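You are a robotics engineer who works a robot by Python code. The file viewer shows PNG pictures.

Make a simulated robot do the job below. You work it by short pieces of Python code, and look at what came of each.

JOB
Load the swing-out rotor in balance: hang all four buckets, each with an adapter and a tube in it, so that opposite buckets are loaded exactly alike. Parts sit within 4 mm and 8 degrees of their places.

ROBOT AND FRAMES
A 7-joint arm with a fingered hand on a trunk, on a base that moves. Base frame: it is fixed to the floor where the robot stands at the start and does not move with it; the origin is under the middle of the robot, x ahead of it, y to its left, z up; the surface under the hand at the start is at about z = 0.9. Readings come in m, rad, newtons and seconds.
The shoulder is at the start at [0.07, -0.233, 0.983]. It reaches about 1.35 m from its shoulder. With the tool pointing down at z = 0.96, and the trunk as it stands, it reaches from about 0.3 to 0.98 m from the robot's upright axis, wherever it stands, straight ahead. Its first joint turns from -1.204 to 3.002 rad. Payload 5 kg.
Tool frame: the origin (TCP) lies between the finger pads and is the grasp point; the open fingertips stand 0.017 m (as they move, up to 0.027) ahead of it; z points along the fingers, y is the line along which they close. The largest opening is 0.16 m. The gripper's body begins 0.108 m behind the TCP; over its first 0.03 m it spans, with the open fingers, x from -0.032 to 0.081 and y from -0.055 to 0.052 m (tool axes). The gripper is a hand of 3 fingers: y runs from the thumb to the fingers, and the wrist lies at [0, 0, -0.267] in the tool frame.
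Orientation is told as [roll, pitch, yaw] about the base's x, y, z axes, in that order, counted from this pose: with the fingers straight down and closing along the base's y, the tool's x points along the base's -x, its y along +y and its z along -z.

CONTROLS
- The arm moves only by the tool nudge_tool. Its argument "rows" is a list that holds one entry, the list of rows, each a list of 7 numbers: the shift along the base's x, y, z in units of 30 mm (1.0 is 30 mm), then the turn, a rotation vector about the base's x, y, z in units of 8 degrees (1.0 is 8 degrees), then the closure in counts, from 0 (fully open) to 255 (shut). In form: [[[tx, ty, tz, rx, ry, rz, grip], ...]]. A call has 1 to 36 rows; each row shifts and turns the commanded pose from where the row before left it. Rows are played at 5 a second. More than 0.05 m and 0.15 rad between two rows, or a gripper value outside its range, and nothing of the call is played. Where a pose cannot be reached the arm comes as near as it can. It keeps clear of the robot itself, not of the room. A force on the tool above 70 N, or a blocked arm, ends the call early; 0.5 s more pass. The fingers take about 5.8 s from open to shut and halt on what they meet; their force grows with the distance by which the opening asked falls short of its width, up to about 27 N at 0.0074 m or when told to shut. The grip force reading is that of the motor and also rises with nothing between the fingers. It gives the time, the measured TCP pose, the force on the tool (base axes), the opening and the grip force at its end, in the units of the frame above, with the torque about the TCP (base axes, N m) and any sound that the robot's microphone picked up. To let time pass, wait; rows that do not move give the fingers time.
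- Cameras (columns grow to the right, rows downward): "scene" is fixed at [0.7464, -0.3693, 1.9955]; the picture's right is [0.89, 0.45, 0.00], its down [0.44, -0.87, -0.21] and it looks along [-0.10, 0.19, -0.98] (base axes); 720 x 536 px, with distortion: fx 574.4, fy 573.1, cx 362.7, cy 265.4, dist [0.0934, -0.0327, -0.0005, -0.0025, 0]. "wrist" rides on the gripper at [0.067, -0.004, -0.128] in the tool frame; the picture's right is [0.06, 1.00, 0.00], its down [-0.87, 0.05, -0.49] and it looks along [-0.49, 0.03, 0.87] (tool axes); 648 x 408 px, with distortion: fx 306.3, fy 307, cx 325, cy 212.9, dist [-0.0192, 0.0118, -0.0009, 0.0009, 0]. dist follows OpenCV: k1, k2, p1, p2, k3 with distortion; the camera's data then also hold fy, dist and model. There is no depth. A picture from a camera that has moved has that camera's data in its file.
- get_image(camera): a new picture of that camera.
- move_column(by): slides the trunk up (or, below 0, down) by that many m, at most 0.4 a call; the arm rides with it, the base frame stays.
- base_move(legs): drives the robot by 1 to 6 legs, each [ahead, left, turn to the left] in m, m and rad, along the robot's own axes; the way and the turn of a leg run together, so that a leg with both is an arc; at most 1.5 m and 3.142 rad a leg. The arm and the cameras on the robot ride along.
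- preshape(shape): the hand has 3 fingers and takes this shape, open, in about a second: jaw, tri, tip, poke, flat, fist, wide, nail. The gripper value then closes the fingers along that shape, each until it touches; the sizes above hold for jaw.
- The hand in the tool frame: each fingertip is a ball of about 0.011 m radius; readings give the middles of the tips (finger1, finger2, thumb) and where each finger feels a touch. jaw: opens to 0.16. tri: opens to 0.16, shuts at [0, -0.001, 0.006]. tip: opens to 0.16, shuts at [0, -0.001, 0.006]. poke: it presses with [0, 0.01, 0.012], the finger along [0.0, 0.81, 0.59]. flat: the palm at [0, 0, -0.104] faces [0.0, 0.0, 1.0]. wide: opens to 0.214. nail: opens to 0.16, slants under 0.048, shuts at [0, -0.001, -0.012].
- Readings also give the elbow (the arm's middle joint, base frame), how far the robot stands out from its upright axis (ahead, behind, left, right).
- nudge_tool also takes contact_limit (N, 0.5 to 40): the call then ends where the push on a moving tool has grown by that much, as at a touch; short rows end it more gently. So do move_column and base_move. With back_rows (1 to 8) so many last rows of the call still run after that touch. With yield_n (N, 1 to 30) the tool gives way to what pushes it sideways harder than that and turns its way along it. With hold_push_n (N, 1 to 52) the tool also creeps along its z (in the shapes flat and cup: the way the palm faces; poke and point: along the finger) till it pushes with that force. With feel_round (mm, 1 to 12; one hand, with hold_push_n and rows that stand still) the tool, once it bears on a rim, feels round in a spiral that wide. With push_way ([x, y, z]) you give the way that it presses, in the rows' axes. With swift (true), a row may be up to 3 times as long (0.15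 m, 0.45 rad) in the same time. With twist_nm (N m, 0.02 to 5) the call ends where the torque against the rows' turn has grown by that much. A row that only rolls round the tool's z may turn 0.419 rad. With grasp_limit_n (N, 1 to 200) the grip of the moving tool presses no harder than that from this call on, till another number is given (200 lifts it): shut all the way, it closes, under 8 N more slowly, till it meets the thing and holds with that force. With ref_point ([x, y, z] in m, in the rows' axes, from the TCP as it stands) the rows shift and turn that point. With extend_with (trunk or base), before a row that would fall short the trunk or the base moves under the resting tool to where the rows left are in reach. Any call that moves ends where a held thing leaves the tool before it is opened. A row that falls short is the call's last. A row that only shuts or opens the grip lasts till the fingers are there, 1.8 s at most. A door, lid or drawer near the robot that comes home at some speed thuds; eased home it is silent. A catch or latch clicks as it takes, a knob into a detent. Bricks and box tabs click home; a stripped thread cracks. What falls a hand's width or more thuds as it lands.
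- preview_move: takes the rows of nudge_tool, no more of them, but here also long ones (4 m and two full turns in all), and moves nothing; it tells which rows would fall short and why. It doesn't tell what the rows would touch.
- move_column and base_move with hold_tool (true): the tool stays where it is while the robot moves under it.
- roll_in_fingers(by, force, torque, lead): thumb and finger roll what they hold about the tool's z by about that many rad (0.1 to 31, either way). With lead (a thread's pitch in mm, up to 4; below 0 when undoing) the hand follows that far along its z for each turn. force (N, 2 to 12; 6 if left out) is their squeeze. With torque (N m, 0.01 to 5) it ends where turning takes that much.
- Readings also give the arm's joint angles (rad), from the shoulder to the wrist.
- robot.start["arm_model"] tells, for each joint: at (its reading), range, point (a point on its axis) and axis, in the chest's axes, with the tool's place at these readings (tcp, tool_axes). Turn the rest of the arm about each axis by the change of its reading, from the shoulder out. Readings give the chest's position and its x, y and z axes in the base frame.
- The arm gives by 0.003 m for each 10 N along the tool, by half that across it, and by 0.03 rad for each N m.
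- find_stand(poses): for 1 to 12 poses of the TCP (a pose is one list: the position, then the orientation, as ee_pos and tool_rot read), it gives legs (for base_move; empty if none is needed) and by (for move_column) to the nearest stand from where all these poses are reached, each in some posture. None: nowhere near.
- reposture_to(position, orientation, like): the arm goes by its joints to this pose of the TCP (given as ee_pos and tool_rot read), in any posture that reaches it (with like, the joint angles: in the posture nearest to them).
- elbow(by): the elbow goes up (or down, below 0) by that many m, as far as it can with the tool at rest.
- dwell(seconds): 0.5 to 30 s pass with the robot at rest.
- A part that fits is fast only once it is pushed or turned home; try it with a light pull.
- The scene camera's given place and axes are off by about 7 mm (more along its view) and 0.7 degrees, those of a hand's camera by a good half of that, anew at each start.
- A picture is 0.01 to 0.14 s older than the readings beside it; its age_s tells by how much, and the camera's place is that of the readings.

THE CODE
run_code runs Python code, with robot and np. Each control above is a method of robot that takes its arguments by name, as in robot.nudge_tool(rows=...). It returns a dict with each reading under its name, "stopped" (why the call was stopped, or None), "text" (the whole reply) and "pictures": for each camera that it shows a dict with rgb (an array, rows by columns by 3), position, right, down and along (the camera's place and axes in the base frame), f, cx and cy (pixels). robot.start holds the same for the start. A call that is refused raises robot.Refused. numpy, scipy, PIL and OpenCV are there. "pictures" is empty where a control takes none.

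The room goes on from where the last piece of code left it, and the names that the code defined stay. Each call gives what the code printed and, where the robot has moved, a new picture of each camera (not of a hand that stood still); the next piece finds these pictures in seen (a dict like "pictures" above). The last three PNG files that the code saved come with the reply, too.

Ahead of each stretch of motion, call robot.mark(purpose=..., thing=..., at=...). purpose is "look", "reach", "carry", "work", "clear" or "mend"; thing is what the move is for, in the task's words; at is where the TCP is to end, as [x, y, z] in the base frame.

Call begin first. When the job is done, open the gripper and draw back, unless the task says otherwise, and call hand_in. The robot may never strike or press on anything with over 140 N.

Request:
begin()

```text
The code runs in /workdir/runs/start0.
time_s: 0.0
ee_pos: [0.6939, -0.0391, 1.2482]
tool_rot: [0.001, 0.0, -0.001]
wrist_force: [-0.5, 0.5, -0.4]
wrist_torque: [0.04, 0.04, -0.01]
grip_width: 0.1597
gripper_force: 0.0
shape: jaw
fingertips: [[0.015, 0.0899, 0.0066], [-0.0156, 0.0896, 0.007], [-0.0003, -0.0917, 0.0053]]
joint angles: [2.819, -0.003, -2.503, 1.326, -1.463, 1.381, 0.724]
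elbow: [0.2751, -0.2083, 1.5056]
trunk travel left (down, up): [-0.373, 0.567]
robot x, y, heading: [-0.0012, 0.0018, -0.002]
stands out: [0.751, 0.28, 0.28, 0.317]
chest position: [0.0028, -0.001, 0.9829]
chest axes: [[1.0, 0.0, -0.0034], [0.0, 1.0, 0.0017], [0.0034, -0.0017, 1.0]]
at 0 s; pictures: scene, wrist
```

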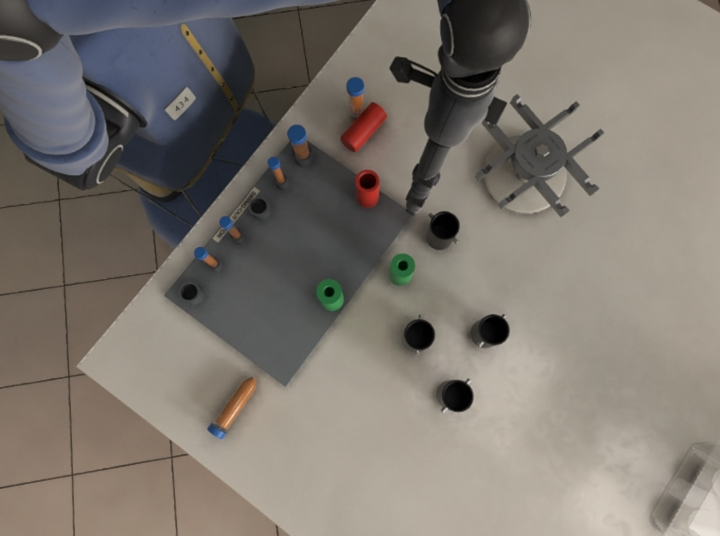

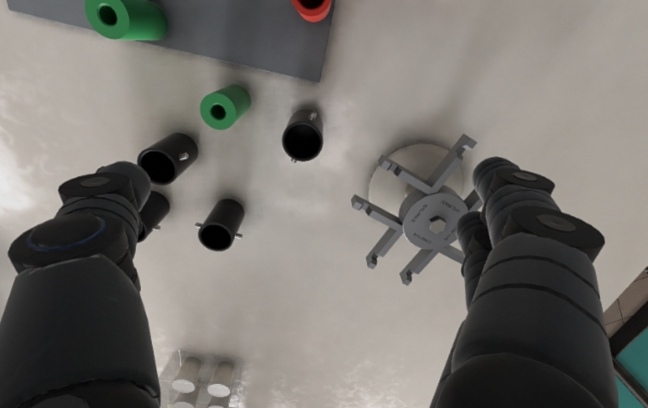

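```python
import cv2, json
from PIL import Image
S=robot.start
print(S.keys())
print(S['text'])
for k,v in S['pictures'].items():
    print(k,{a:(b if a!='rgb' else b.shape) for a,b in v.items()})
print(S['arm_model'])
def crop(p,x0,y0,x1,y1,s,name):
    im=p['rgb'] if isinstance(p,dict) else p
    c=cv2.resize(im[y0:y1,x0:x1],None,fx=s,fy=s,interpolation=cv2.INTER_CUBIC)
    Image.fromarray(c).save(name)
sc=S['pictures']['scene'];wr=S['pictures']['wrist']
crop(sc,150,60,450,330,4,'a.png')
crop(sc,370,70,640,430,3.5,'b.png')
crop(wr,80,0,520,300,3,'c.png')
```

```text
dict_keys(['stopped', 'text', 'time_s', 'ee_pos', 'tool_rot', 'wrist_force', 'wrist_torque', 'grip_width', 'gripper_force', 'shape', 'fingertips', 'joint angles', 'elbow', 'trunk travel left (down, up)', 'robot x, y, heading', 'stands out', 'chest position', 'chest axes', 'pictures', 'arm_model'])
time_s: 0.0
ee_pos: [0.6939, -0.0391, 1.2482]
tool_rot: [0.001, 0.0, -0.001]
wrist_force: [-0.5, 0.5, -0.4]
wrist_torque: [0.04, 0.04, -0.01]
grip_width: 0.1597
gripper_force: 0.0
shape: jaw
fingertips: [[0.015, 0.0899, 0.0066], [-0.0156, 0.0896, 0.007], [-0.0003, -0.0917, 0.0053]]
joint angles: [2.819, -0.003, -2.503, 1.326, -1.463, 1.381, 0.724]
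elbow: [0.2751, -0.2083, 1.5056]
trunk travel left (down, up): [-0.373, 0.567]
robot x, y, heading: [-0.0012, 0.0018, -0.002]
stands out: [0.751, 0.28, 0.28, 0.317]
chest position: [0.0028, -0.001, 0.9829]
chest axes: [[1.0, 0.0, -0.0034], [0.0, 1.0, 0.0017], [0.0034, -0.0017, 1.0]]
scene {'position': array([ 0.7464, -0.3693,  1.9955]), 'right': array([0.8931, 0.4499, 0.    ]), 'down': array([ 0.4394, -0.8722, -0.2149]), 'along': array([-0.0967,  0.1919, -0.9766]), 'f': 574.4, 'cx': 362.7, 'cy': 265.4, 'fy': 573.1, 'dist': array([ 0.0934, -0.0327, -0.0005, -0.0025,  0.    ]), 'model': 'radial', 'age_s': 0.115, 'rgb': (536, 720, 3)}
wrist {'position': array([ 0.627, -0.045,  1.376]), 'right': array([-6.090e-02,  9.982e-01,  8.000e-04]), 'down': array([0.8689, 0.0526, 0.4922]), 'along': array([ 0.4913,  0.0307, -0.8704]), 'f': 306.3, 'cx': 325.0, 'cy': 212.9, 'fy': 307.0, 'dist': array([-0.0192,  0.0118, -0.0009,  0.0009,  0.    ]), 'model': 'radial', 'age_s': 0.099, 'rgb': (408, 648, 3)}
{'at': [2.81958, -0.00332, -2.50333, 1.3261, -1.46206, 1.38056, 0.72466], 'range': [[-1.15192, 2.96706], [-0.40143, 2.56563], [-2.56563, 2.56563], [0.03491, 2.51327], [-1.46608, 1.46608], [-2.00713, 2.00713], [-3.00197, 3.00197]], 'point': [[0.0667, -0.1436, 0.001], [0.0667, -0.2315, 0.0012], [0.1195, -0.2307, 0.1611], [0.2714, -0.2063, 0.5249], [0.6217, 0.034, 0.5547], [0.6831, -0.0354, 0.5374], [0.6834, -0.0355, 0.4824]], 'axis': [[0.0, -1.0, 0.0017], [0.9496, -0.0005, -0.3133], [0.3133, 0.005, 0.9496], [-0.5666, 0.8035, 0.1828], [0.1194, -0.1394, 0.983], [0.7489, 0.6626, 0.003], [0.0061, -0.0023, -1.0]], 'slides': [False, False, False, False, False, False, False], 'tcp': [0.6847, -0.036, 0.2707], 'tool_axes': [[-1.0, 0.0004, -0.0061], [0.0004, 1.0, -0.0023], [0.0061, -0.0023, -1.0]]}
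at 0 s; pictures: a.png, b.png, c.png
```

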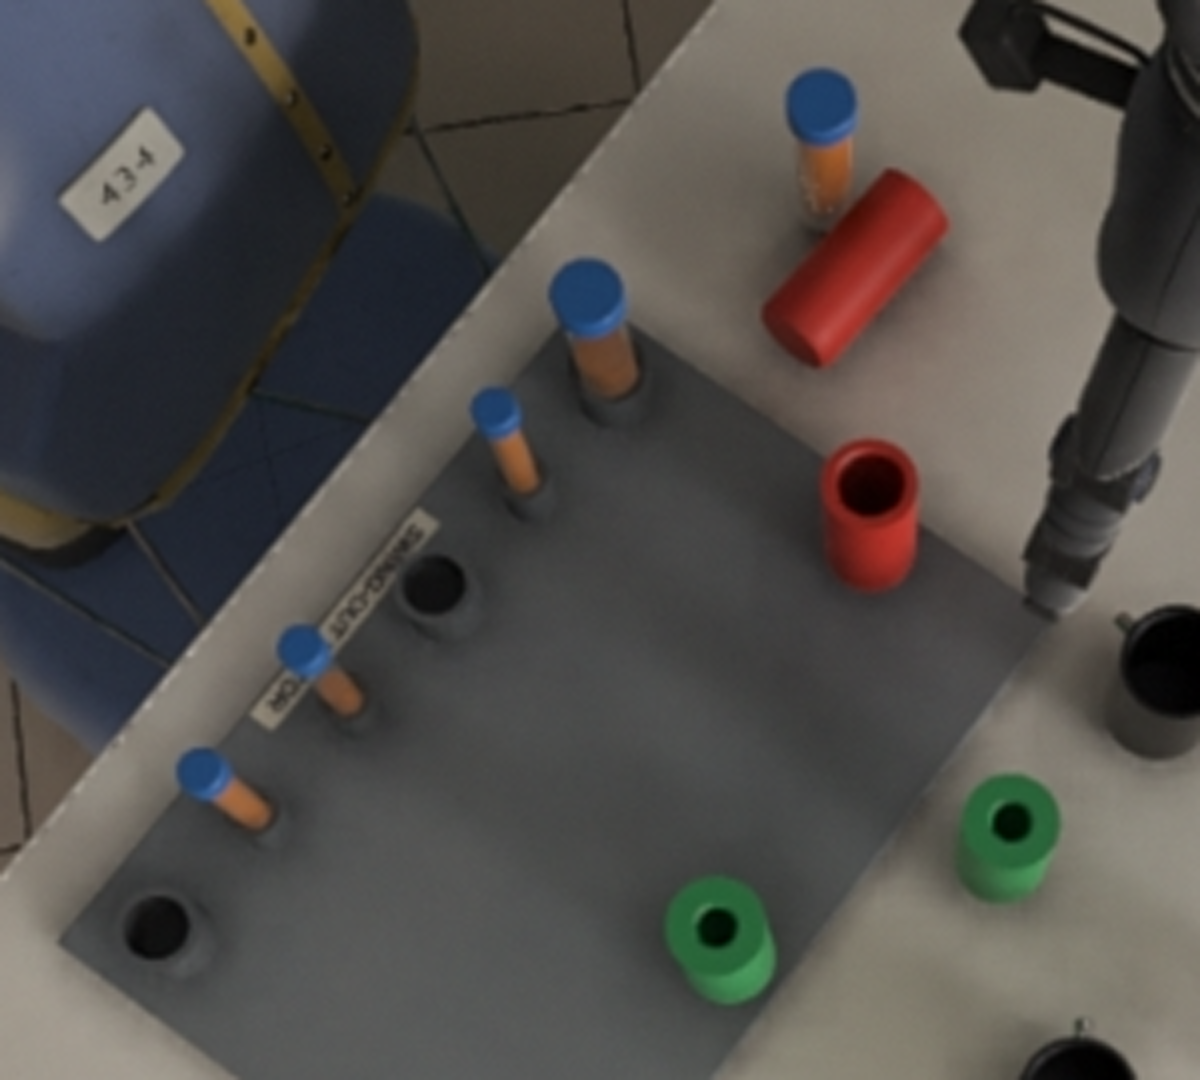

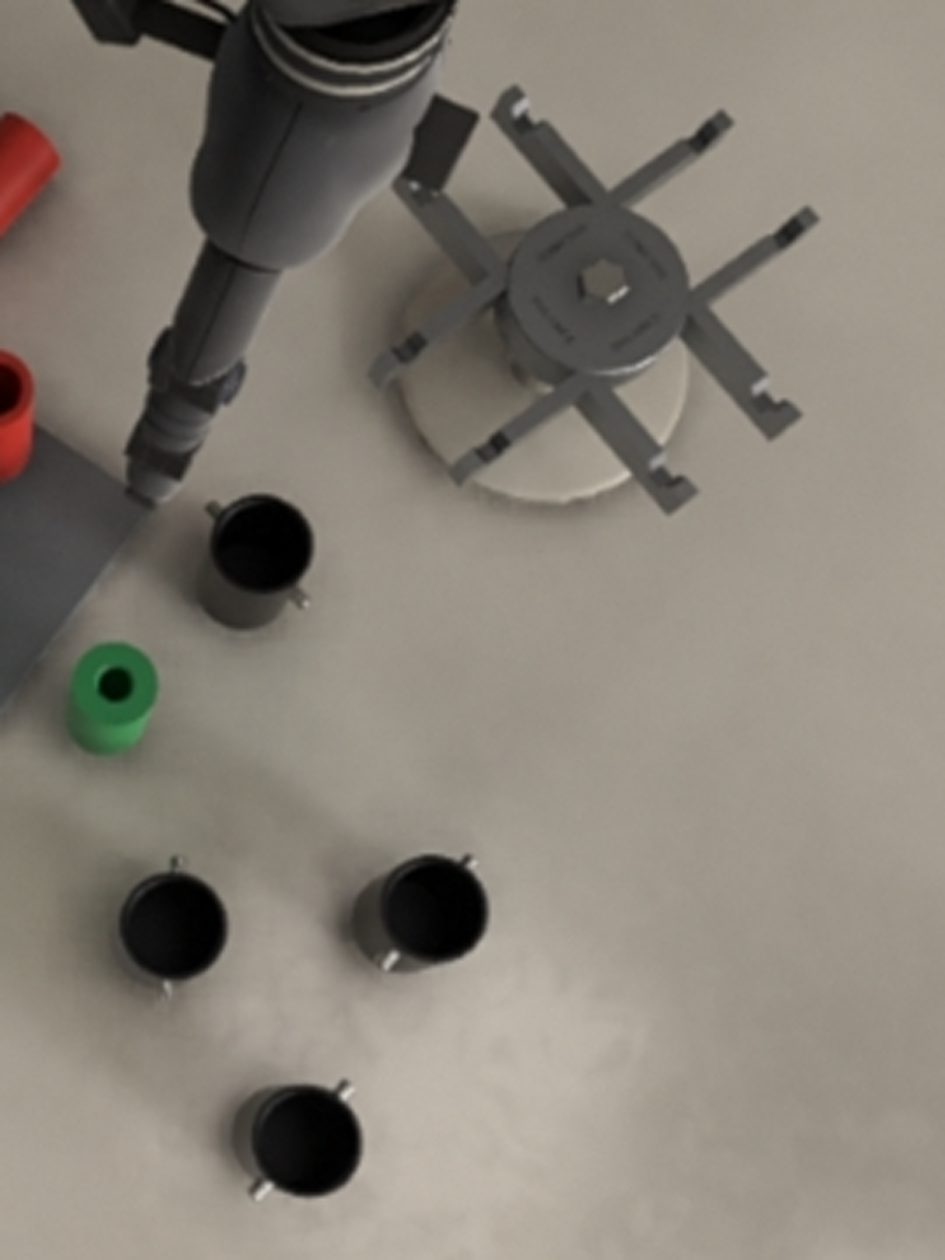

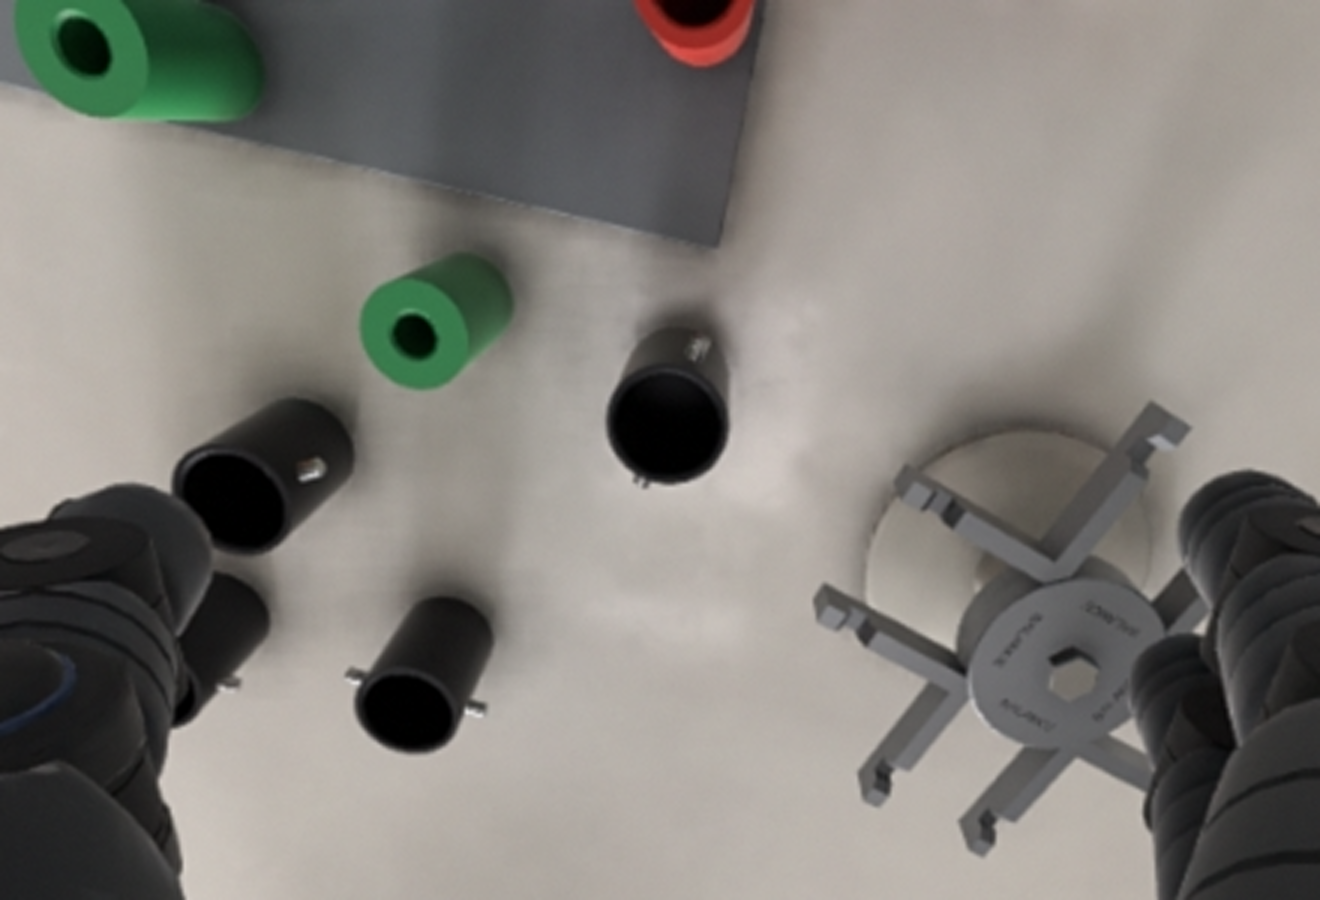

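```python
def Kof(p): return np.array([[p['f'],0,p['cx']],[0,p.get('fy',p['f']),p['cy']],[0,0,1.]])
def Rof(p): return np.array([p['right'],p['down'],p['along']])
def ray(p,u,v):
    n=cv2.undistortPoints(np.array([[[u,v]]],float),Kof(p),np.array(p['dist']))[0,0]
    d=Rof(p).T@np.array([n[0],n[1],1]); return np.array(p['position']),d/np.linalg.norm(d)
def atz(p,u,v,z):
    o,d=ray(p,u,v); return o+d*(z-o[2])/d[2]
def proj(p,X):
    X=np.atleast_2d(np.array(X,float)); c=(X-p['position'])@Rof(p).T
    return cv2.projectPoints(c,np.zeros(3),np.zeros(3),Kof(p),np.array(p['dist']))[0][:,0]
def tri(obs):
    A=np.zeros((3,3));b=np.zeros(3)
    for p,u,v in obs:
        o,d=ray(p,u,v);M=np.eye(3)-np.outer(d,d);A+=M;b+=M@o
    X=np.linalg.solve(A,b)
    return X,[np.round(proj(p,X)[0]-[u,v],1) for p,u,v in obs]
ims=[robot.get_image(camera='scene')['pictures']['scene'] for i in range(8)]
print(np.std([i['rgb'].astype(float) for i in ims],axis=0).mean())
sc0=dict(ims[0]);sc0['rgb']=np.mean([i['rgb'] for i in ims],axis=0).round().astype(np.uint8)
ims=[robot.get_image(camera='wrist')['pictures']['wrist'] for i in range(8)]
print(np.std([i['rgb'].astype(float) for i in ims],axis=0).mean(), [i['position'] for i in ims])
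wr0=dict(ims[0]);wr0['rgb']=np.mean([i['rgb'] for i in ims],axis=0).round().astype(np.uint8)
def zoom(p,cx,cy,h,s,gam=1.0):
    im=p['rgb']
    M=np.array([[s,0,-(cx-h)*s],[0,s,-(cy-h)*s]],float)
    c=cv2.warpAffine(im,M,(int(2*h*s),int(2*h*s)),flags=cv2.INTER_CUBIC)
    if gam!=1: c=(255*(c/255.)**gam).astype(np.uint8)
    return c
t=[zoom(sc0,*c,32,7) for c in [(356,98),(299,145),(277,172),(232,230),(208,260),(232,407)]]
Image.fromarray(np.vstack([np.hstack(t[:3]),np.hstack(t[3:])])).save('a.png')
```

```text
0.6899329640409594
5.1030064113392 [array([ 0.627, -0.045,  1.376]), array([ 0.627, -0.045,  1.376]), array([ 0.627, -0.045,  1.376]), array([ 0.627, -0.045,  1.376]), array([ 0.627, -0.045,  1.376]), array([ 0.627, -0.045,  1.376]), array([ 0.627, -0.045,  1.376]), array([ 0.627, -0.045,  1.376])]
at 0 s; pictures: a.png
```

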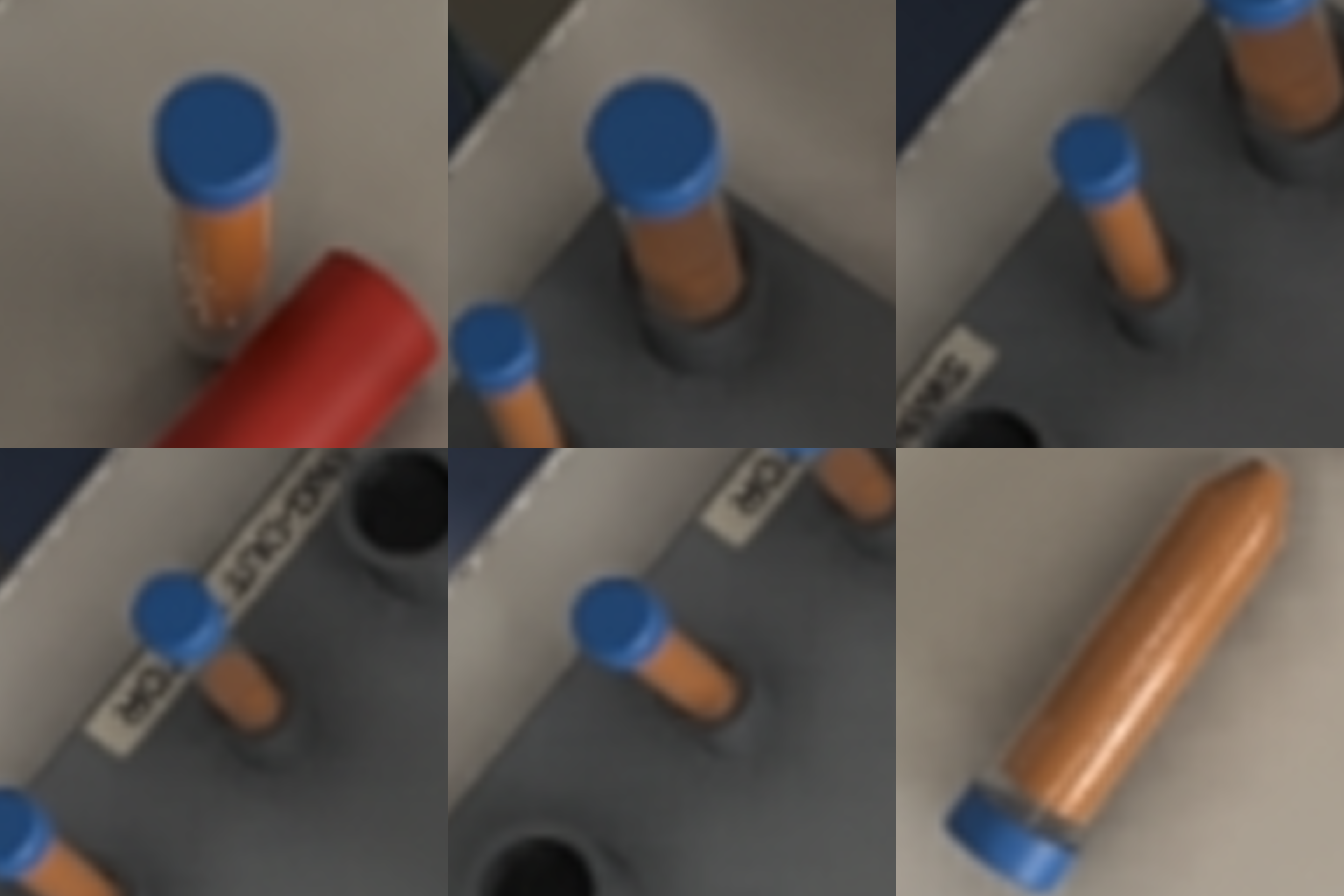

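```python
def grid(p,cx,cy,h,s,gam=1.0,step=10,pts=None):
    c=zoom(p,cx,cy,h,s,gam).copy()
    x0,y0=cx-h,cy-h
    for x in range(int(np.ceil(x0/step))*step,int(cx+h),step):
        X=int((x-x0)*s);cv2.line(c,(X,0),(X,8),(255,255,0),1);cv2.putText(c,str(x),(X-12,20),0,0.4,(255,255,0),1)
        for y in range(int(np.ceil(y0/step))*step,int(cy+h),step):
            cv2.circle(c,(X,int((y-y0)*s)),1,(0,255,255),-1)
    for y in range(int(np.ceil(y0/step))*step,int(cy+h),step):
        Y=int((y-y0)*s);cv2.line(c,(0,Y),(8,Y),(255,255,0),1);cv2.putText(c,str(y),(10,Y+4),0,0.4,(255,255,0),1)
    if pts is not None:
        for q in pts: cv2.circle(c,(int(round((q[0]-x0)*s)),int(round((q[1]-y0)*s))),1,(255,0,255),-1)
    return c
def sv(im,n): Image.fromarray(im).save(n)
sv(grid(sc0,540,155,72,8),'a.png')
sv(grid(wr0,425,208,82,7),'b.png')
P={'matcorner':((413.3,214.5),(319.3,82)),'g1':((402.7,265.3),(218,111.3)),'g2':((329,291.8),(107.3,14.5)),'b1':((444.5,225),(302.3,141.5)),'b2':((419.3,334),(157,166.5)),'b3':((494,329.5),(216,236.5)),'nut':((542.3,150),(438,225.5))}
for k,(a,b) in P.items(): print(k,tri([(sc0,*a),(wr0,*b)]))
for k,(u,v,z) in {'Ta':(355,85,1.015),'Tb':(296.5,133,1.015),'S1':(274,162,1.02),'S2':(226,222,1.02),'S3':(200.5,253,1.02),'Tc_cap':(216,432,.917),'Tc_tip':(253,377,.915),'r1':(367.3,181,.98),'r2a':(348,143,.92),'r2b':(380,110,.92),'b4':(457.5,395.5,.985),'h1':(259,206,.94),'h2':(189,292,.94)}.items():
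    print(k,atz(sc0,u,v,z).round(4))
```

```text
matcorner (array([ 0.67875409, -0.04521762,  0.97869224]), [array([-4.4,  0.2]), array([2.7, 6.6])])
g1 (array([ 0.7065185 , -0.15287638,  1.03709986]), [array([-3.9, -0.1]), array([3. , 5.9])])
g2 (array([ 0.61999646, -0.24797677,  1.03937506]), [array([-0.9, -0.3]), array([0.8, 2. ])])
b1 (array([ 0.73788206, -0.05837823,  1.03264019]), [array([-5.8,  1.4]), array([5. , 7.6])])
b2 (array([ 0.78315744, -0.24359463,  1.01544333]), [array([-4. ,  0.2]), array([3.3, 4.8])])
b3 (array([ 0.89252641, -0.18166387,  1.00755075]), [array([-5.7,  1.7]), array([4.6, 5.2])])
nut (array([0.83946096, 0.1360451 , 1.02874542]), [array([-5.3,  7.6]), array([11.2,  4.6])])
Ta [0.4819 0.1245 1.015 ]
Tb [ 0.4296 -0.0092  1.015 ]
S1 [ 0.4215 -0.0789  1.02  ]
S2 [ 0.4004 -0.2157  1.02  ]
S3 [ 0.3891 -0.2843  1.02  ]
Tc_cap [ 0.5435 -0.5474  0.917 ]
Tc_tip [ 0.5544 -0.435   0.915 ]
r1 [ 0.5808 -0.0215  0.98  ]
r2a [0.5006 0.0534 0.92  ]
r2b [0.5261 0.1461 0.92  ]
b4 [ 0.8934 -0.3013  0.985 ]
h1 [ 0.412  -0.1469  0.94  ]
h2 [ 0.3786 -0.351   0.94  ]
at 0 s; pictures: a.png, b.png
```

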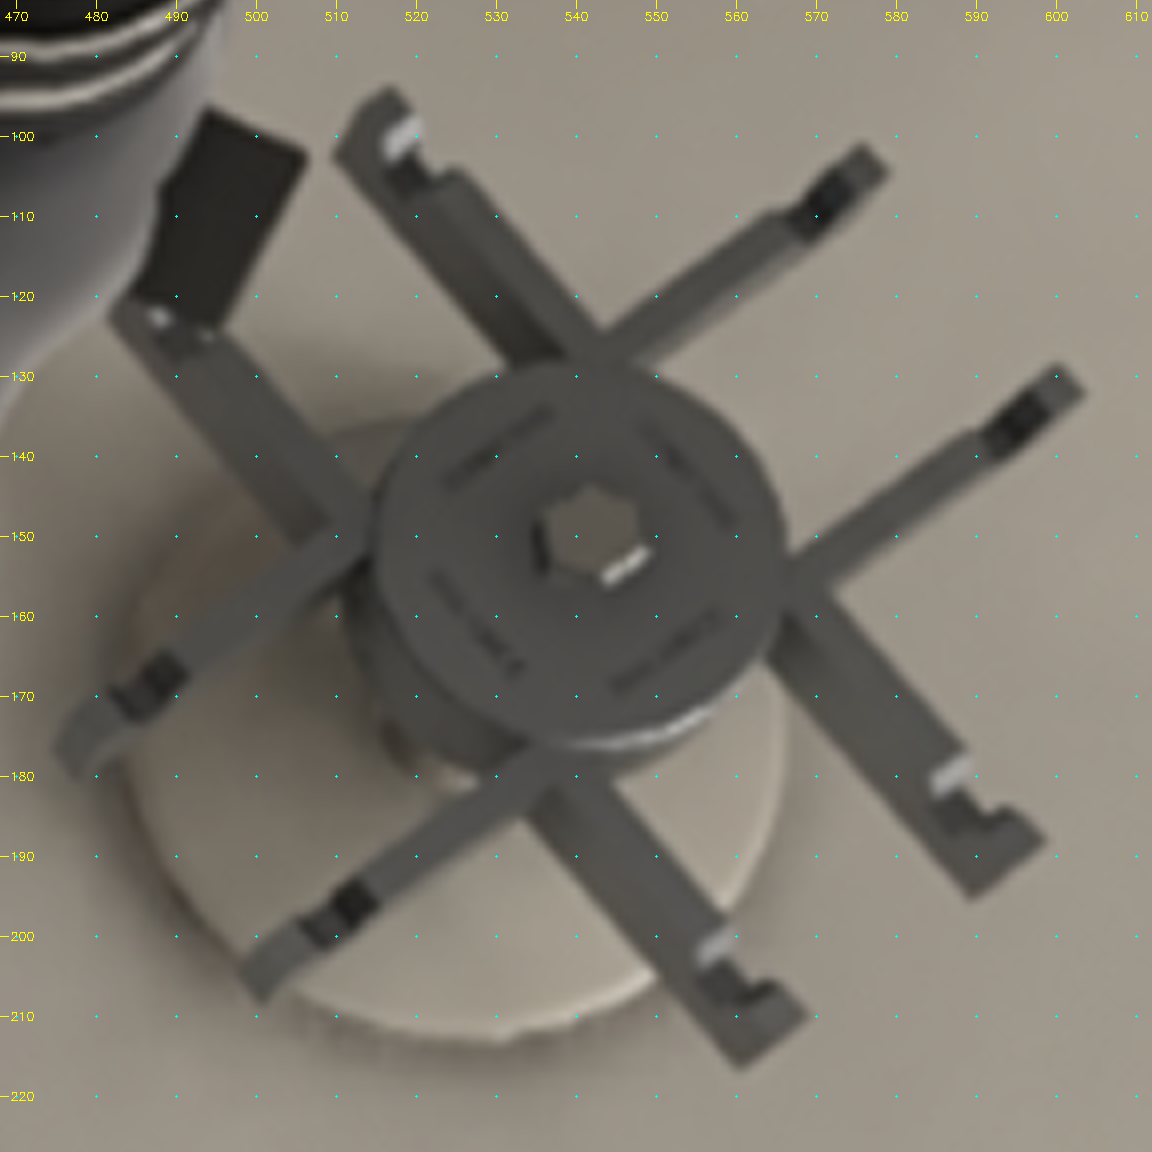

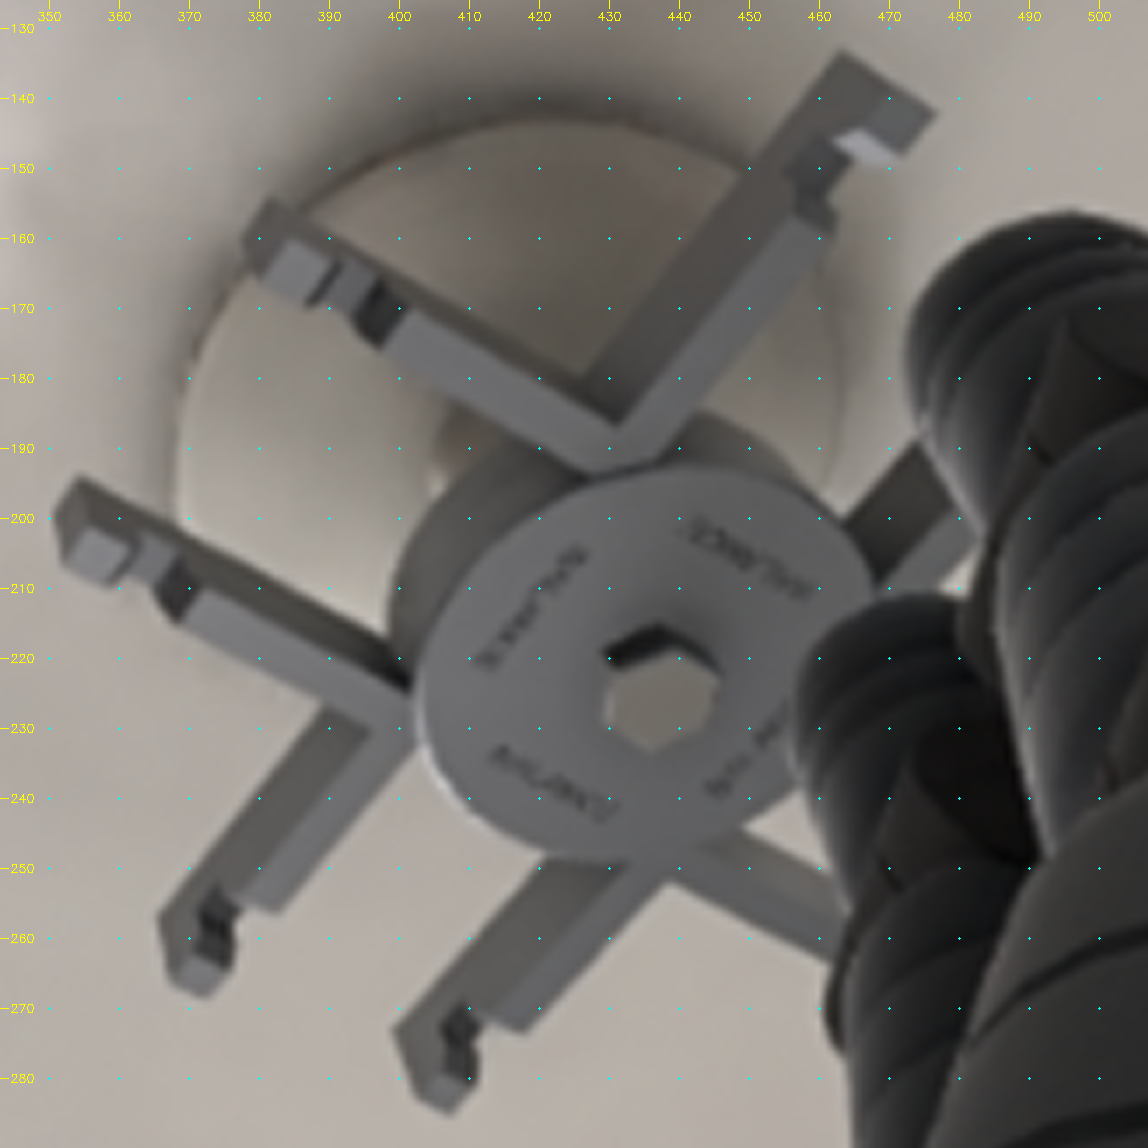

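```python
from scipy.spatial.transform import Rotation as Ro, Slerp
from scipy.optimize import least_squares
R0=np.diag([-1.,1,-1]); D=np.deg2rad
def Rt(rpy): return Ro.from_euler('xyz',rpy).as_matrix()@R0
def rpy(R): return Ro.from_matrix(R@R0.T).as_euler('xyz')
def Ryaw(y): return Rt([0,0,D(y)])
st={'r':S,'g':0}
def cur(): return np.array(st['r']['ee_pos'],float),Rt(st['r']['tool_rot'])
def cnt(w): return float(np.clip(255*(1-w/0.16),0,255))
z=1.03
sl=[(487,169),(511,197),(561,205),(590,183),(595,136),(571,108),(520,103),(490,124)]
W=np.array([atz(sc0,*s,z) for s in sl]);C=W.mean(0);print(C)
for i in range(4):
    m=(W[2*i]+W[2*i+1])/2;print(m.round(4),np.linalg.norm(m-C),np.rad2deg(np.arctan2(*(m-C)[1::-1])),np.linalg.norm(W[2*i]-W[2*i+1]))
for k,(a,b) in {'b1':((430.5,215),(457,242)),'b2':((421,316),(418,353)),'b3':((504.5,316),(480,345)),'b4':((469,381),(443.5,410))}.items():
    A=atz(sc0,*a,.975);B=atz(sc0,*b,.975);print(k,((A+B)/2).round(4),np.rad2deg(np.arctan2(*(B-A)[1::-1])),np.linalg.norm(A-B))
print(atz(sc0,413.3,214.5,.9),atz(wr0,319.3,82,.9))
print(atz(sc0,444.5,225,.99),atz(wr0,302.3,141.5,.99))
def prev(ps):
    p,R=cur();rows=[];y0=np.rad2deg(rpy(R)[2])
    for q,y in ps:
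        rows.append([*((np.array(q)-p)/.03),0,0,(y-y0)/8,100]);p=np.array(q);y0=y
    return robot.preview_move(rows=[[list(map(float,r)) for r in rows]])['text']
for q,y in [((.81,.06),-28),((.94,.10),62),((.90,.235),-28),((.90,.235),152),((.77,.19),62),((.77,.19),-118)]:
    print(q,y,prev([((*q,1.17),y),((*q,1.04),y)]))
```

```text
[0.84090134 0.14654494 1.03      ]
[0.7987 0.0623 1.03  ] 0.09426426049548359 -116.6294087413749 0.06577632017431806
[0.9259 0.1025 1.03  ] 0.09576689890682685 -27.407433332552436 0.06620405149580601
[0.8849 0.2335 1.03  ] 0.0974919820810162 63.15138846397378 0.06670175020385796
[0.7541 0.1879 1.03  ] 0.09615035901699927 154.51873694715607 0.06863801739666152
b1 [ 0.7472 -0.0392  0.975 ] -20.916706826826097 0.07009684573080596
b2 [ 0.7915 -0.2354  0.975 ] -69.19516201583536 0.0656503374617108
b3 [ 0.9031 -0.171   0.975 ] -104.90496037155734 0.06872969782173767
b4 [ 0.893  -0.3014  0.975 ] -106.50098591406828 0.06678207793941346
[ 0.6811235  -0.01591671  0.9       ] [ 0.68039175 -0.04965007  0.9       ]
[ 0.74578321 -0.03751424  0.99      ] [ 0.74206279 -0.06680087  0.99      ]
(0.81, 0.06) -28 every row is in reach
fingertips at the last pose, as now bent (base frame): [[0.837, 0.147, 1.034], [0.863, 0.133, 1.034], [0.765, -0.021, 1.036]]
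(0.94, 0.1) 62 would fall short: row 1, 2 (row 1: joint 3, 5 at its end (1 is at the shoulder); short by 0.221 m and 0.82 rad; the last pose is in reach with the trunk moved by -0.05 m; with extend_with the robot looks for a place from which the rows are in reach)
fingertips at the last pose, as now bent (base frame): [[0.851, 0.129, 1.034], [0.865, 0.156, 1.034], [1.019, 0.057, 1.036]]
(0.9, 0.235) -28 would fall short: row 1, 2 (row 1: joint 3, 5 at its end (1 is at the shoulder); short by 0.253 m and 0.349 rad; another posture of the arm reaches the last pose; with extend_with the robot looks for a place from which the rows are in reach)
fingertips at the last pose, as now bent (base frame): [[0.927, 0.322, 1.034], [0.953, 0.308, 1.034], [0.855, 0.154, 1.036]]
(0.9, 0.235) 152 would fall short: row 1, 2 (row 1: joint 3, 5 at its end (1 is at the shoulder); short by 0.248 m and 1.868 rad; another posture of the arm reaches the last pose; with extend_with the robot looks for a place from which the rows are in reach)
fingertips at the last pose, as now bent (base frame): [[0.869, 0.149, 1.034], [0.843, 0.163, 1.034], [0.941, 0.316, 1.036]]
(0.77, 0.19) 62 would fall short: row 1 (row 1: the arm would meet the robot's body; short by 0.021 m and 0.087 rad; another posture of the arm reaches the last pose; with extend_with the robot looks for a place from which the rows are in reach)
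fingertips at the last pose, as now bent (base frame): [[0.681, 0.219, 1.034], [0.695, 0.246, 1.034], [0.849, 0.147, 1.036]]
(0.77, 0.19) -118 would fall short: row 1, 2 (row 1: the arm would meet the robot's body; short by 0.045 m and 0.367 rad; the last pose is in reach with the trunk moved by 0.05 m; with extend_with the robot looks for a place from which the rows are in reach)
fingertips at the last pose, as now bent (base frame): [[0.854, 0.161, 1.034], [0.84, 0.135, 1.034], [0.687, 0.233, 1.036]]
at 0 s; pictures: scene, wrist
```

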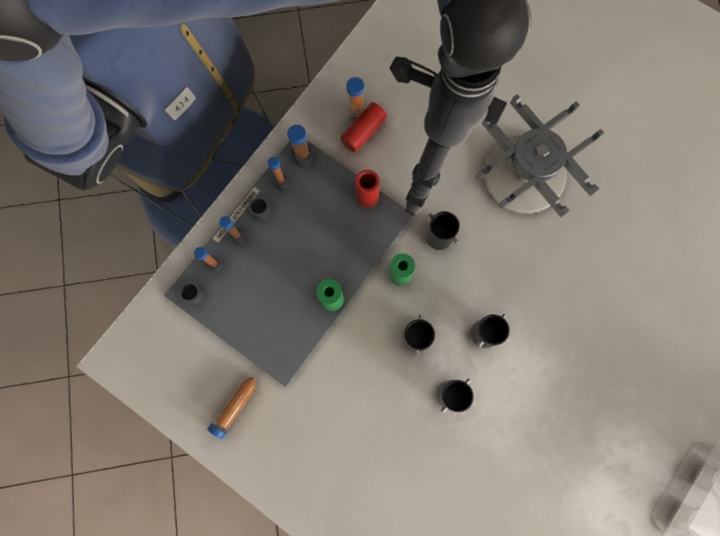

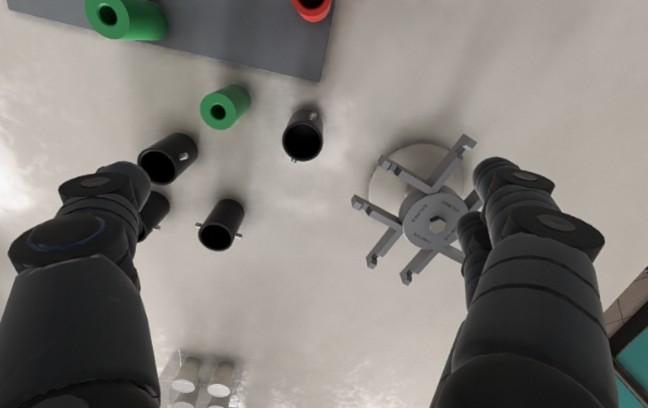

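```python
AM=S['arm_model'];q0=np.array(AM['at']);RG=np.array(AM['range']);PT=np.array(AM['point']);AX=np.array(AM['axis']);AX/=np.linalg.norm(AX,axis=1)[:,None]
def rod(a,t):
    K=np.array([[0,-a[2],a[1]],[a[2],0,-a[0]],[-a[1],a[0],0]]);return np.eye(3)+np.sin(t)*K+(1-np.cos(t))*K@K
def fk(q,ch=(0.003,-0.001,0.983),full=False):
    R=np.eye(3);t=np.zeros(3);pts=[]
    for i in range(7):
        pts.append(R@PT[i]+t+ch)
        r=rod(AX[i],q[i]-q0[i]);t=t+R@(PT[i]-r@PT[i]);R=R@r
    p=R@np.array(AM['tcp'])+t+ch;Rr=R@np.array(AM['tool_axes']).T
    return (p,Rr,np.array(pts)) if full else (p,Rr)
mid=RG.mean(1);hw=(RG[:,1]-RG[:,0])/2
def ik(p,R,qs,ch,w=0.02):
    def f(q):
        a,B=fk(q,ch);return np.r_[(a-p)*10,Ro.from_matrix(B@R.T).as_rotvec()*3,w*((q-mid)/hw)**3]
    s=least_squares(f,np.clip(qs,RG[:,0]+1e-3,RG[:,1]-1e-3),bounds=(RG[:,0],RG[:,1]),max_nfev=60)
    return s.x,np.linalg.norm(s.fun[:6])
T=[((.69,-.04,1.25),0),((.75,-.05,.98),-20),((.93,.09,1.17),62),((.89,.22,1.2),-28),((.89,.22,1.04),-28),((.75,.17,1.17),62),((.89,-.32,.98),73),((.39,-.29,1.0),0),((.39,-.29,1.15),0),((.42,-.09,1.15),0),((.48,.11,1.0),0),((.55,-.53,.92),0)]
for h in [0,.2,.3,.4,.55]:
    print('h',h);q=q0.copy();qq=None
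    for p,y in T:
        ch=np.array([.003,-.001,.983+h])
        q,e=ik(np.array(p),Ryaw(y),q if qq is None else qq,ch)
        if qq is None: qq=q
        print(p,y,q.round(2),round(e,3),'margin',np.min(hw-abs(q-mid)).round(2),'elbow',fk(q,ch,True)[2][3].round(2))
print(robot.find_stand(poses=[[*p,0,0,float(D(y))] for p,y in T])['text'])
```

```text
h 0
(0.69, -0.04, 1.25) 0 [ 2.86 -0.01 -2.57  1.38 -1.23  1.42  0.91] 0.001 margin 0.0 elbow [ 0.25 -0.21  1.52]
(0.75, -0.05, 0.98) -20 [ 2.46  0.28 -2.2   1.67 -1.17  0.81  1.62] 0.0 margin 0.3 elbow [ 0.43 -0.36  1.4 ]
(0.93, 0.09, 1.17) 62 [ 2.43 -0.21 -2.57  0.81 -1.24  1.34 -0.2 ] 0.459 margin 0.0 elbow [ 0.45 -0.09  1.38]
(0.89, 0.22, 1.2) -28 [ 2.5  -0.31 -2.57  0.82 -0.81  1.47  1.88] 0.499 margin 0.0 elbow [ 0.41 -0.04  1.39]
(0.89, 0.22, 1.04) -28 [ 2.34 -0.37 -2.57  0.81 -1.05  1.37  1.67] 0.059 margin 0.0 elbow [ 0.46 -0.01  1.32]
(0.75, 0.17, 1.17) 62 [ 2.68 -0.22 -2.45  1.18 -0.94  1.4   0.27] 0.0 margin 0.12 elbow [ 0.34 -0.09  1.46]
(0.89, -0.32, 0.98) 73 [ 2.39  0.38 -2.52  1.27 -1.29  0.88 -0.62] 0.0 margin 0.05 elbow [ 0.45 -0.42  1.35]
(0.39, -0.29, 1.0) 0 [ 2.9   0.96 -2.06  2.46 -1.47  0.94  1.36] 0.0 margin 0.0 elbow [ 0.17 -0.67  1.32]
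(0.39, -0.29, 1.15) 0 [ 2.97  0.86 -2.04  2.26 -1.47  1.08  1.3 ] 0.719 margin 0.0 elbow [ 0.15 -0.64  1.37]
(0.42, -0.09, 1.15) 0 [ 2.9   0.54 -1.92  2.12 -1.31  1.15  1.53] 0.0 margin 0.07 elbow [ 0.2  -0.49  1.47]
(0.48, 0.11, 1.0) 0 [ 2.53  0.24 -1.77  2.06 -1.1   0.83  1.94] 0.0 margin 0.37 elbow [ 0.39 -0.33  1.43]
(0.55, -0.53, 0.92) 0 [ 2.84  1.07 -2.57  2.07 -1.47  0.5   0.76] 0.544 margin 0.0 elbow [ 0.19 -0.72  1.25]
h 0.2
(0.69, -0.04, 1.25) 0 [ 2.59  0.29 -2.19  1.73 -1.18  0.92  1.31] 0.0 margin 0.28 elbow [ 0.37 -0.36  1.64]
(0.75, -0.05, 0.98) -20 [ 2.17  0.36 -2.13  1.8  -1.13  0.48  1.74] 0.0 margin 0.34 elbow [ 0.52 -0.4   1.47]
(0.93, 0.09, 1.17) 62 [ 2.28 -0.18 -2.5   0.96 -1.09  1.16 -0.  ] 0.001 margin 0.06 elbow [ 0.51 -0.11  1.52]
(0.89, 0.22, 1.2) -28 [ 2.33 -0.35 -2.55  0.89 -0.91  1.31  1.82] 0.001 margin 0.01 elbow [ 0.47 -0.02  1.52]
(0.89, 0.22, 1.04) -28 [ 2.12 -0.25 -2.27  0.98 -1.14  0.9   1.72] 0.0 margin 0.15 elbow [ 0.54 -0.07  1.44]
(0.75, 0.17, 1.17) 62 [ 2.4  -0.04 -2.12  1.44 -1.11  0.9   0.37] 0.0 margin 0.36 elbow [ 0.46 -0.18  1.58]
(0.89, -0.32, 0.98) 73 [ 2.14  0.54 -2.3   1.42 -1.23  0.54 -0.48] 0.0 margin 0.24 elbow [ 0.5  -0.5   1.43]
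(0.39, -0.29, 1.0) 0 [ 2.77  0.84 -2.57  2.51 -1.04  0.56  1.41] 0.553 margin 0.0 elbow [ 0.24 -0.64  1.54]
(0.39, -0.29, 1.15) 0 [ 2.97  0.93 -2.27  2.51 -1.29  0.86  1.42] 0.071 margin 0.0 elbow [ 0.15 -0.67  1.53]
(0.42, -0.09, 1.15) 0 [ 2.54  0.62 -1.77  2.43 -1.16  0.79  1.9 ] 0.0 margin 0.08 elbow [ 0.35 -0.53  1.58]
(0.48, 0.11, 1.0) 0 [ 2.25  0.17 -1.84  2.22 -1.04  0.45  2.08] 0.0 margin 0.3 elbow [ 0.51 -0.29  1.53]
(0.55, -0.53, 0.92) 0 [ 2.54  1.29 -2.5   2.14 -1.47  0.21  0.74] 0.0 margin 0.0 elbow [ 0.19 -0.77  1.31]
h 0.3
(0.69, -0.04, 1.25) 0 [ 2.45  0.35 -2.12  1.84 -1.15  0.74  1.42] 0.0 margin 0.31 elbow [ 0.43 -0.39  1.69]
(0.75, -0.05, 0.98) -20 [ 2.02  0.37 -2.11  1.8  -1.12  0.33  1.75] 0.0 margin 0.35 elbow [ 0.56 -0.4   1.5 ]
(0.93, 0.09, 1.17) 62 [ 2.16 -0.1  -2.33  1.04 -1.15  0.91  0.02] 0.0 margin 0.23 elbow [ 0.55 -0.15  1.57]
(0.89, 0.22, 1.2) -28 [ 2.2  -0.28 -2.36  0.94 -1.11  1.04  1.72] 0.001 margin 0.12 elbow [ 0.51 -0.05  1.58]
(0.89, 0.22, 1.04) -28 [ 1.98 -0.21 -2.19  1.01 -1.16  0.71  1.73] 0.0 margin 0.19 elbow [ 0.58 -0.08  1.48]
(0.75, 0.17, 1.17) 62 [ 2.26 -0.01 -2.08  1.52 -1.09  0.72  0.44] 0.0 margin 0.37 elbow [ 0.51 -0.2   1.63]
(0.89, -0.32, 0.98) 73 [ 1.98  0.58 -2.22  1.43 -1.2   0.4  -0.46] 0.0 margin 0.26 elbow [ 0.52 -0.52  1.46]
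(0.39, -0.29, 1.0) 0 [ 2.49  0.86 -2.57  2.51 -1.01  0.3   1.41] 0.616 margin 0.0 elbow [ 0.32 -0.64  1.57]
(0.39, -0.29, 1.15) 0 [ 2.91  0.83 -2.57  2.51 -1.04  0.67  1.41] 0.442 margin 0.0 elbow [ 0.19 -0.63  1.66]
(0.42, -0.09, 1.15) 0 [ 2.76  0.4  -2.3   2.51 -0.65  0.56  1.97] 0.054 margin 0.0 elbow [ 0.29 -0.42  1.77]
(0.48, 0.11, 1.0) 0 [ 2.1   0.12 -1.91  2.23 -1.04  0.26  2.09] 0.0 margin 0.28 elbow [ 0.56 -0.26  1.56]
(0.55, -0.53, 0.92) 0 [ 2.01  1.37 -2.09  2.12 -1.45  0.03  0.72] 0.0 margin 0.01 elbow [ 0.21 -0.78  1.33]
h 0.4
(0.69, -0.04, 1.25) 0 [ 2.3   0.37 -2.1   1.91 -1.13  0.57  1.49] 0.0 margin 0.34 elbow [ 0.48 -0.41  1.73]
(0.75, -0.05, 0.98) -20 [ 1.85  0.37 -2.09  1.77 -1.11  0.18  1.72] 0.0 margin 0.36 elbow [ 0.59 -0.41  1.52]
(0.93, 0.09, 1.17) 62 [ 2.03 -0.05 -2.24  1.09 -1.16  0.72  0.05] 0.0 margin 0.31 elbow [ 0.58 -0.18  1.61]
(0.89, 0.22, 1.2) -28 [ 2.06 -0.23 -2.23  1.   -1.16  0.82  1.73] 0.0 margin 0.17 elbow [ 0.56 -0.07  1.62]
(0.89, 0.22, 1.04) -28 [ 1.83 -0.2  -2.14  0.99 -1.17  0.55  1.71] 0.0 margin 0.21 elbow [ 0.6  -0.09  1.51]
(0.75, 0.17, 1.17) 62 [ 2.12  0.01 -2.06  1.56 -1.09  0.56  0.47] 0.0 margin 0.38 elbow [ 0.56 -0.2   1.66]
(0.89, -0.32, 0.98) 73 [ 1.82  0.6  -2.15  1.4  -1.18  0.27 -0.48] 0.0 margin 0.29 elbow [ 0.54 -0.53  1.48]
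(0.39, -0.29, 1.0) 0 [ 2.22  0.86 -2.57  2.51 -0.96 -0.    1.41] 0.474 margin 0.0 elbow [ 0.39 -0.64  1.59]
(0.39, -0.29, 1.15) 0 [ 2.63  0.85 -2.57  2.51 -1.02  0.44  1.41] 0.611 margin 0.0 elbow [ 0.28 -0.64  1.71]
(0.42, -0.09, 1.15) 0 [ 2.7   0.12 -2.57  2.51 -0.34  0.34  1.96] 0.209 margin 0.0 elbow [ 0.33 -0.28  1.88]
(0.48, 0.11, 1.0) 0 [ 1.92  0.08 -1.99  2.2  -1.06  0.07  2.06] 0.0 margin 0.31 elbow [ 0.6  -0.24  1.57]
(0.55, -0.53, 0.92) 0 [ 1.66  1.37 -1.92  2.06 -1.33 -0.1   0.68] 0.0 margin 0.14 elbow [ 0.22 -0.78  1.39]
h 0.55
(0.69, -0.04, 1.25) 0 [ 2.07  0.38 -2.09  1.95 -1.1   0.32  1.52] 0.0 margin 0.36 elbow [ 0.55 -0.41  1.78]
(0.75, -0.05, 0.98) -20 [ 1.59  0.37 -2.04  1.65 -1.11 -0.01  1.62] 0.0 margin 0.36 elbow [ 0.61 -0.4   1.53]
(0.93, 0.09, 1.17) 62 [ 1.82 -0.02 -2.16  1.07 -1.15  0.5   0.04] 0.0 margin 0.31 elbow [ 0.62 -0.19  1.65]
(0.89, 0.22, 1.2) -28 [ 1.85 -0.2  -2.14  1.   -1.17  0.56  1.72] 0.0 margin 0.2 elbow [ 0.6  -0.09  1.67]
(0.89, 0.22, 1.04) -28 [ 1.6  -0.21 -2.07  0.86 -1.19  0.34  1.62] 0.0 margin 0.19 elbow [ 0.61 -0.08  1.53]
(0.75, 0.17, 1.17) 62 [ 1.89  0.01 -2.06  1.55 -1.09  0.34  0.46] 0.0 margin 0.37 elbow [ 0.61 -0.2   1.7 ]
(0.89, -0.32, 0.98) 73 [ 1.56  0.59 -2.01  1.28 -1.14  0.12 -0.56] 0.0 margin 0.33 elbow [ 0.55 -0.52  1.51]
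(0.39, -0.29, 1.0) 0 [ 1.53  1.02 -2.12  2.48 -1.21 -0.46  1.39] 0.0 margin 0.03 elbow [ 0.39 -0.69  1.5 ]
(0.39, -0.29, 1.15) 0 [ 2.22  0.86 -2.57  2.51 -0.96 -0.    1.41] 0.474 margin 0.0 elbow [ 0.39 -0.64  1.74]
(0.42, -0.09, 1.15) 0 [ 2.3   0.09 -2.57  2.51 -0.47 -0.06  1.97] 0.088 margin 0.0 elbow [ 0.51 -0.26  1.89]
(0.48, 0.11, 1.0) 0 [ 1.64  0.06 -2.07  2.08 -1.1  -0.17  1.96] 0.0 margin 0.37 elbow [ 0.63 -0.24  1.56]
(0.55, -0.53, 0.92) 0 [ 1.19  1.3  -1.69  1.91 -1.13 -0.25  0.57] 0.0 margin 0.33 elbow [ 0.24 -0.76  1.46]
legs: [[0.0, 0.225, 0.0]]
by: 0.2
at 0 s; pictures: scene, wrist
```

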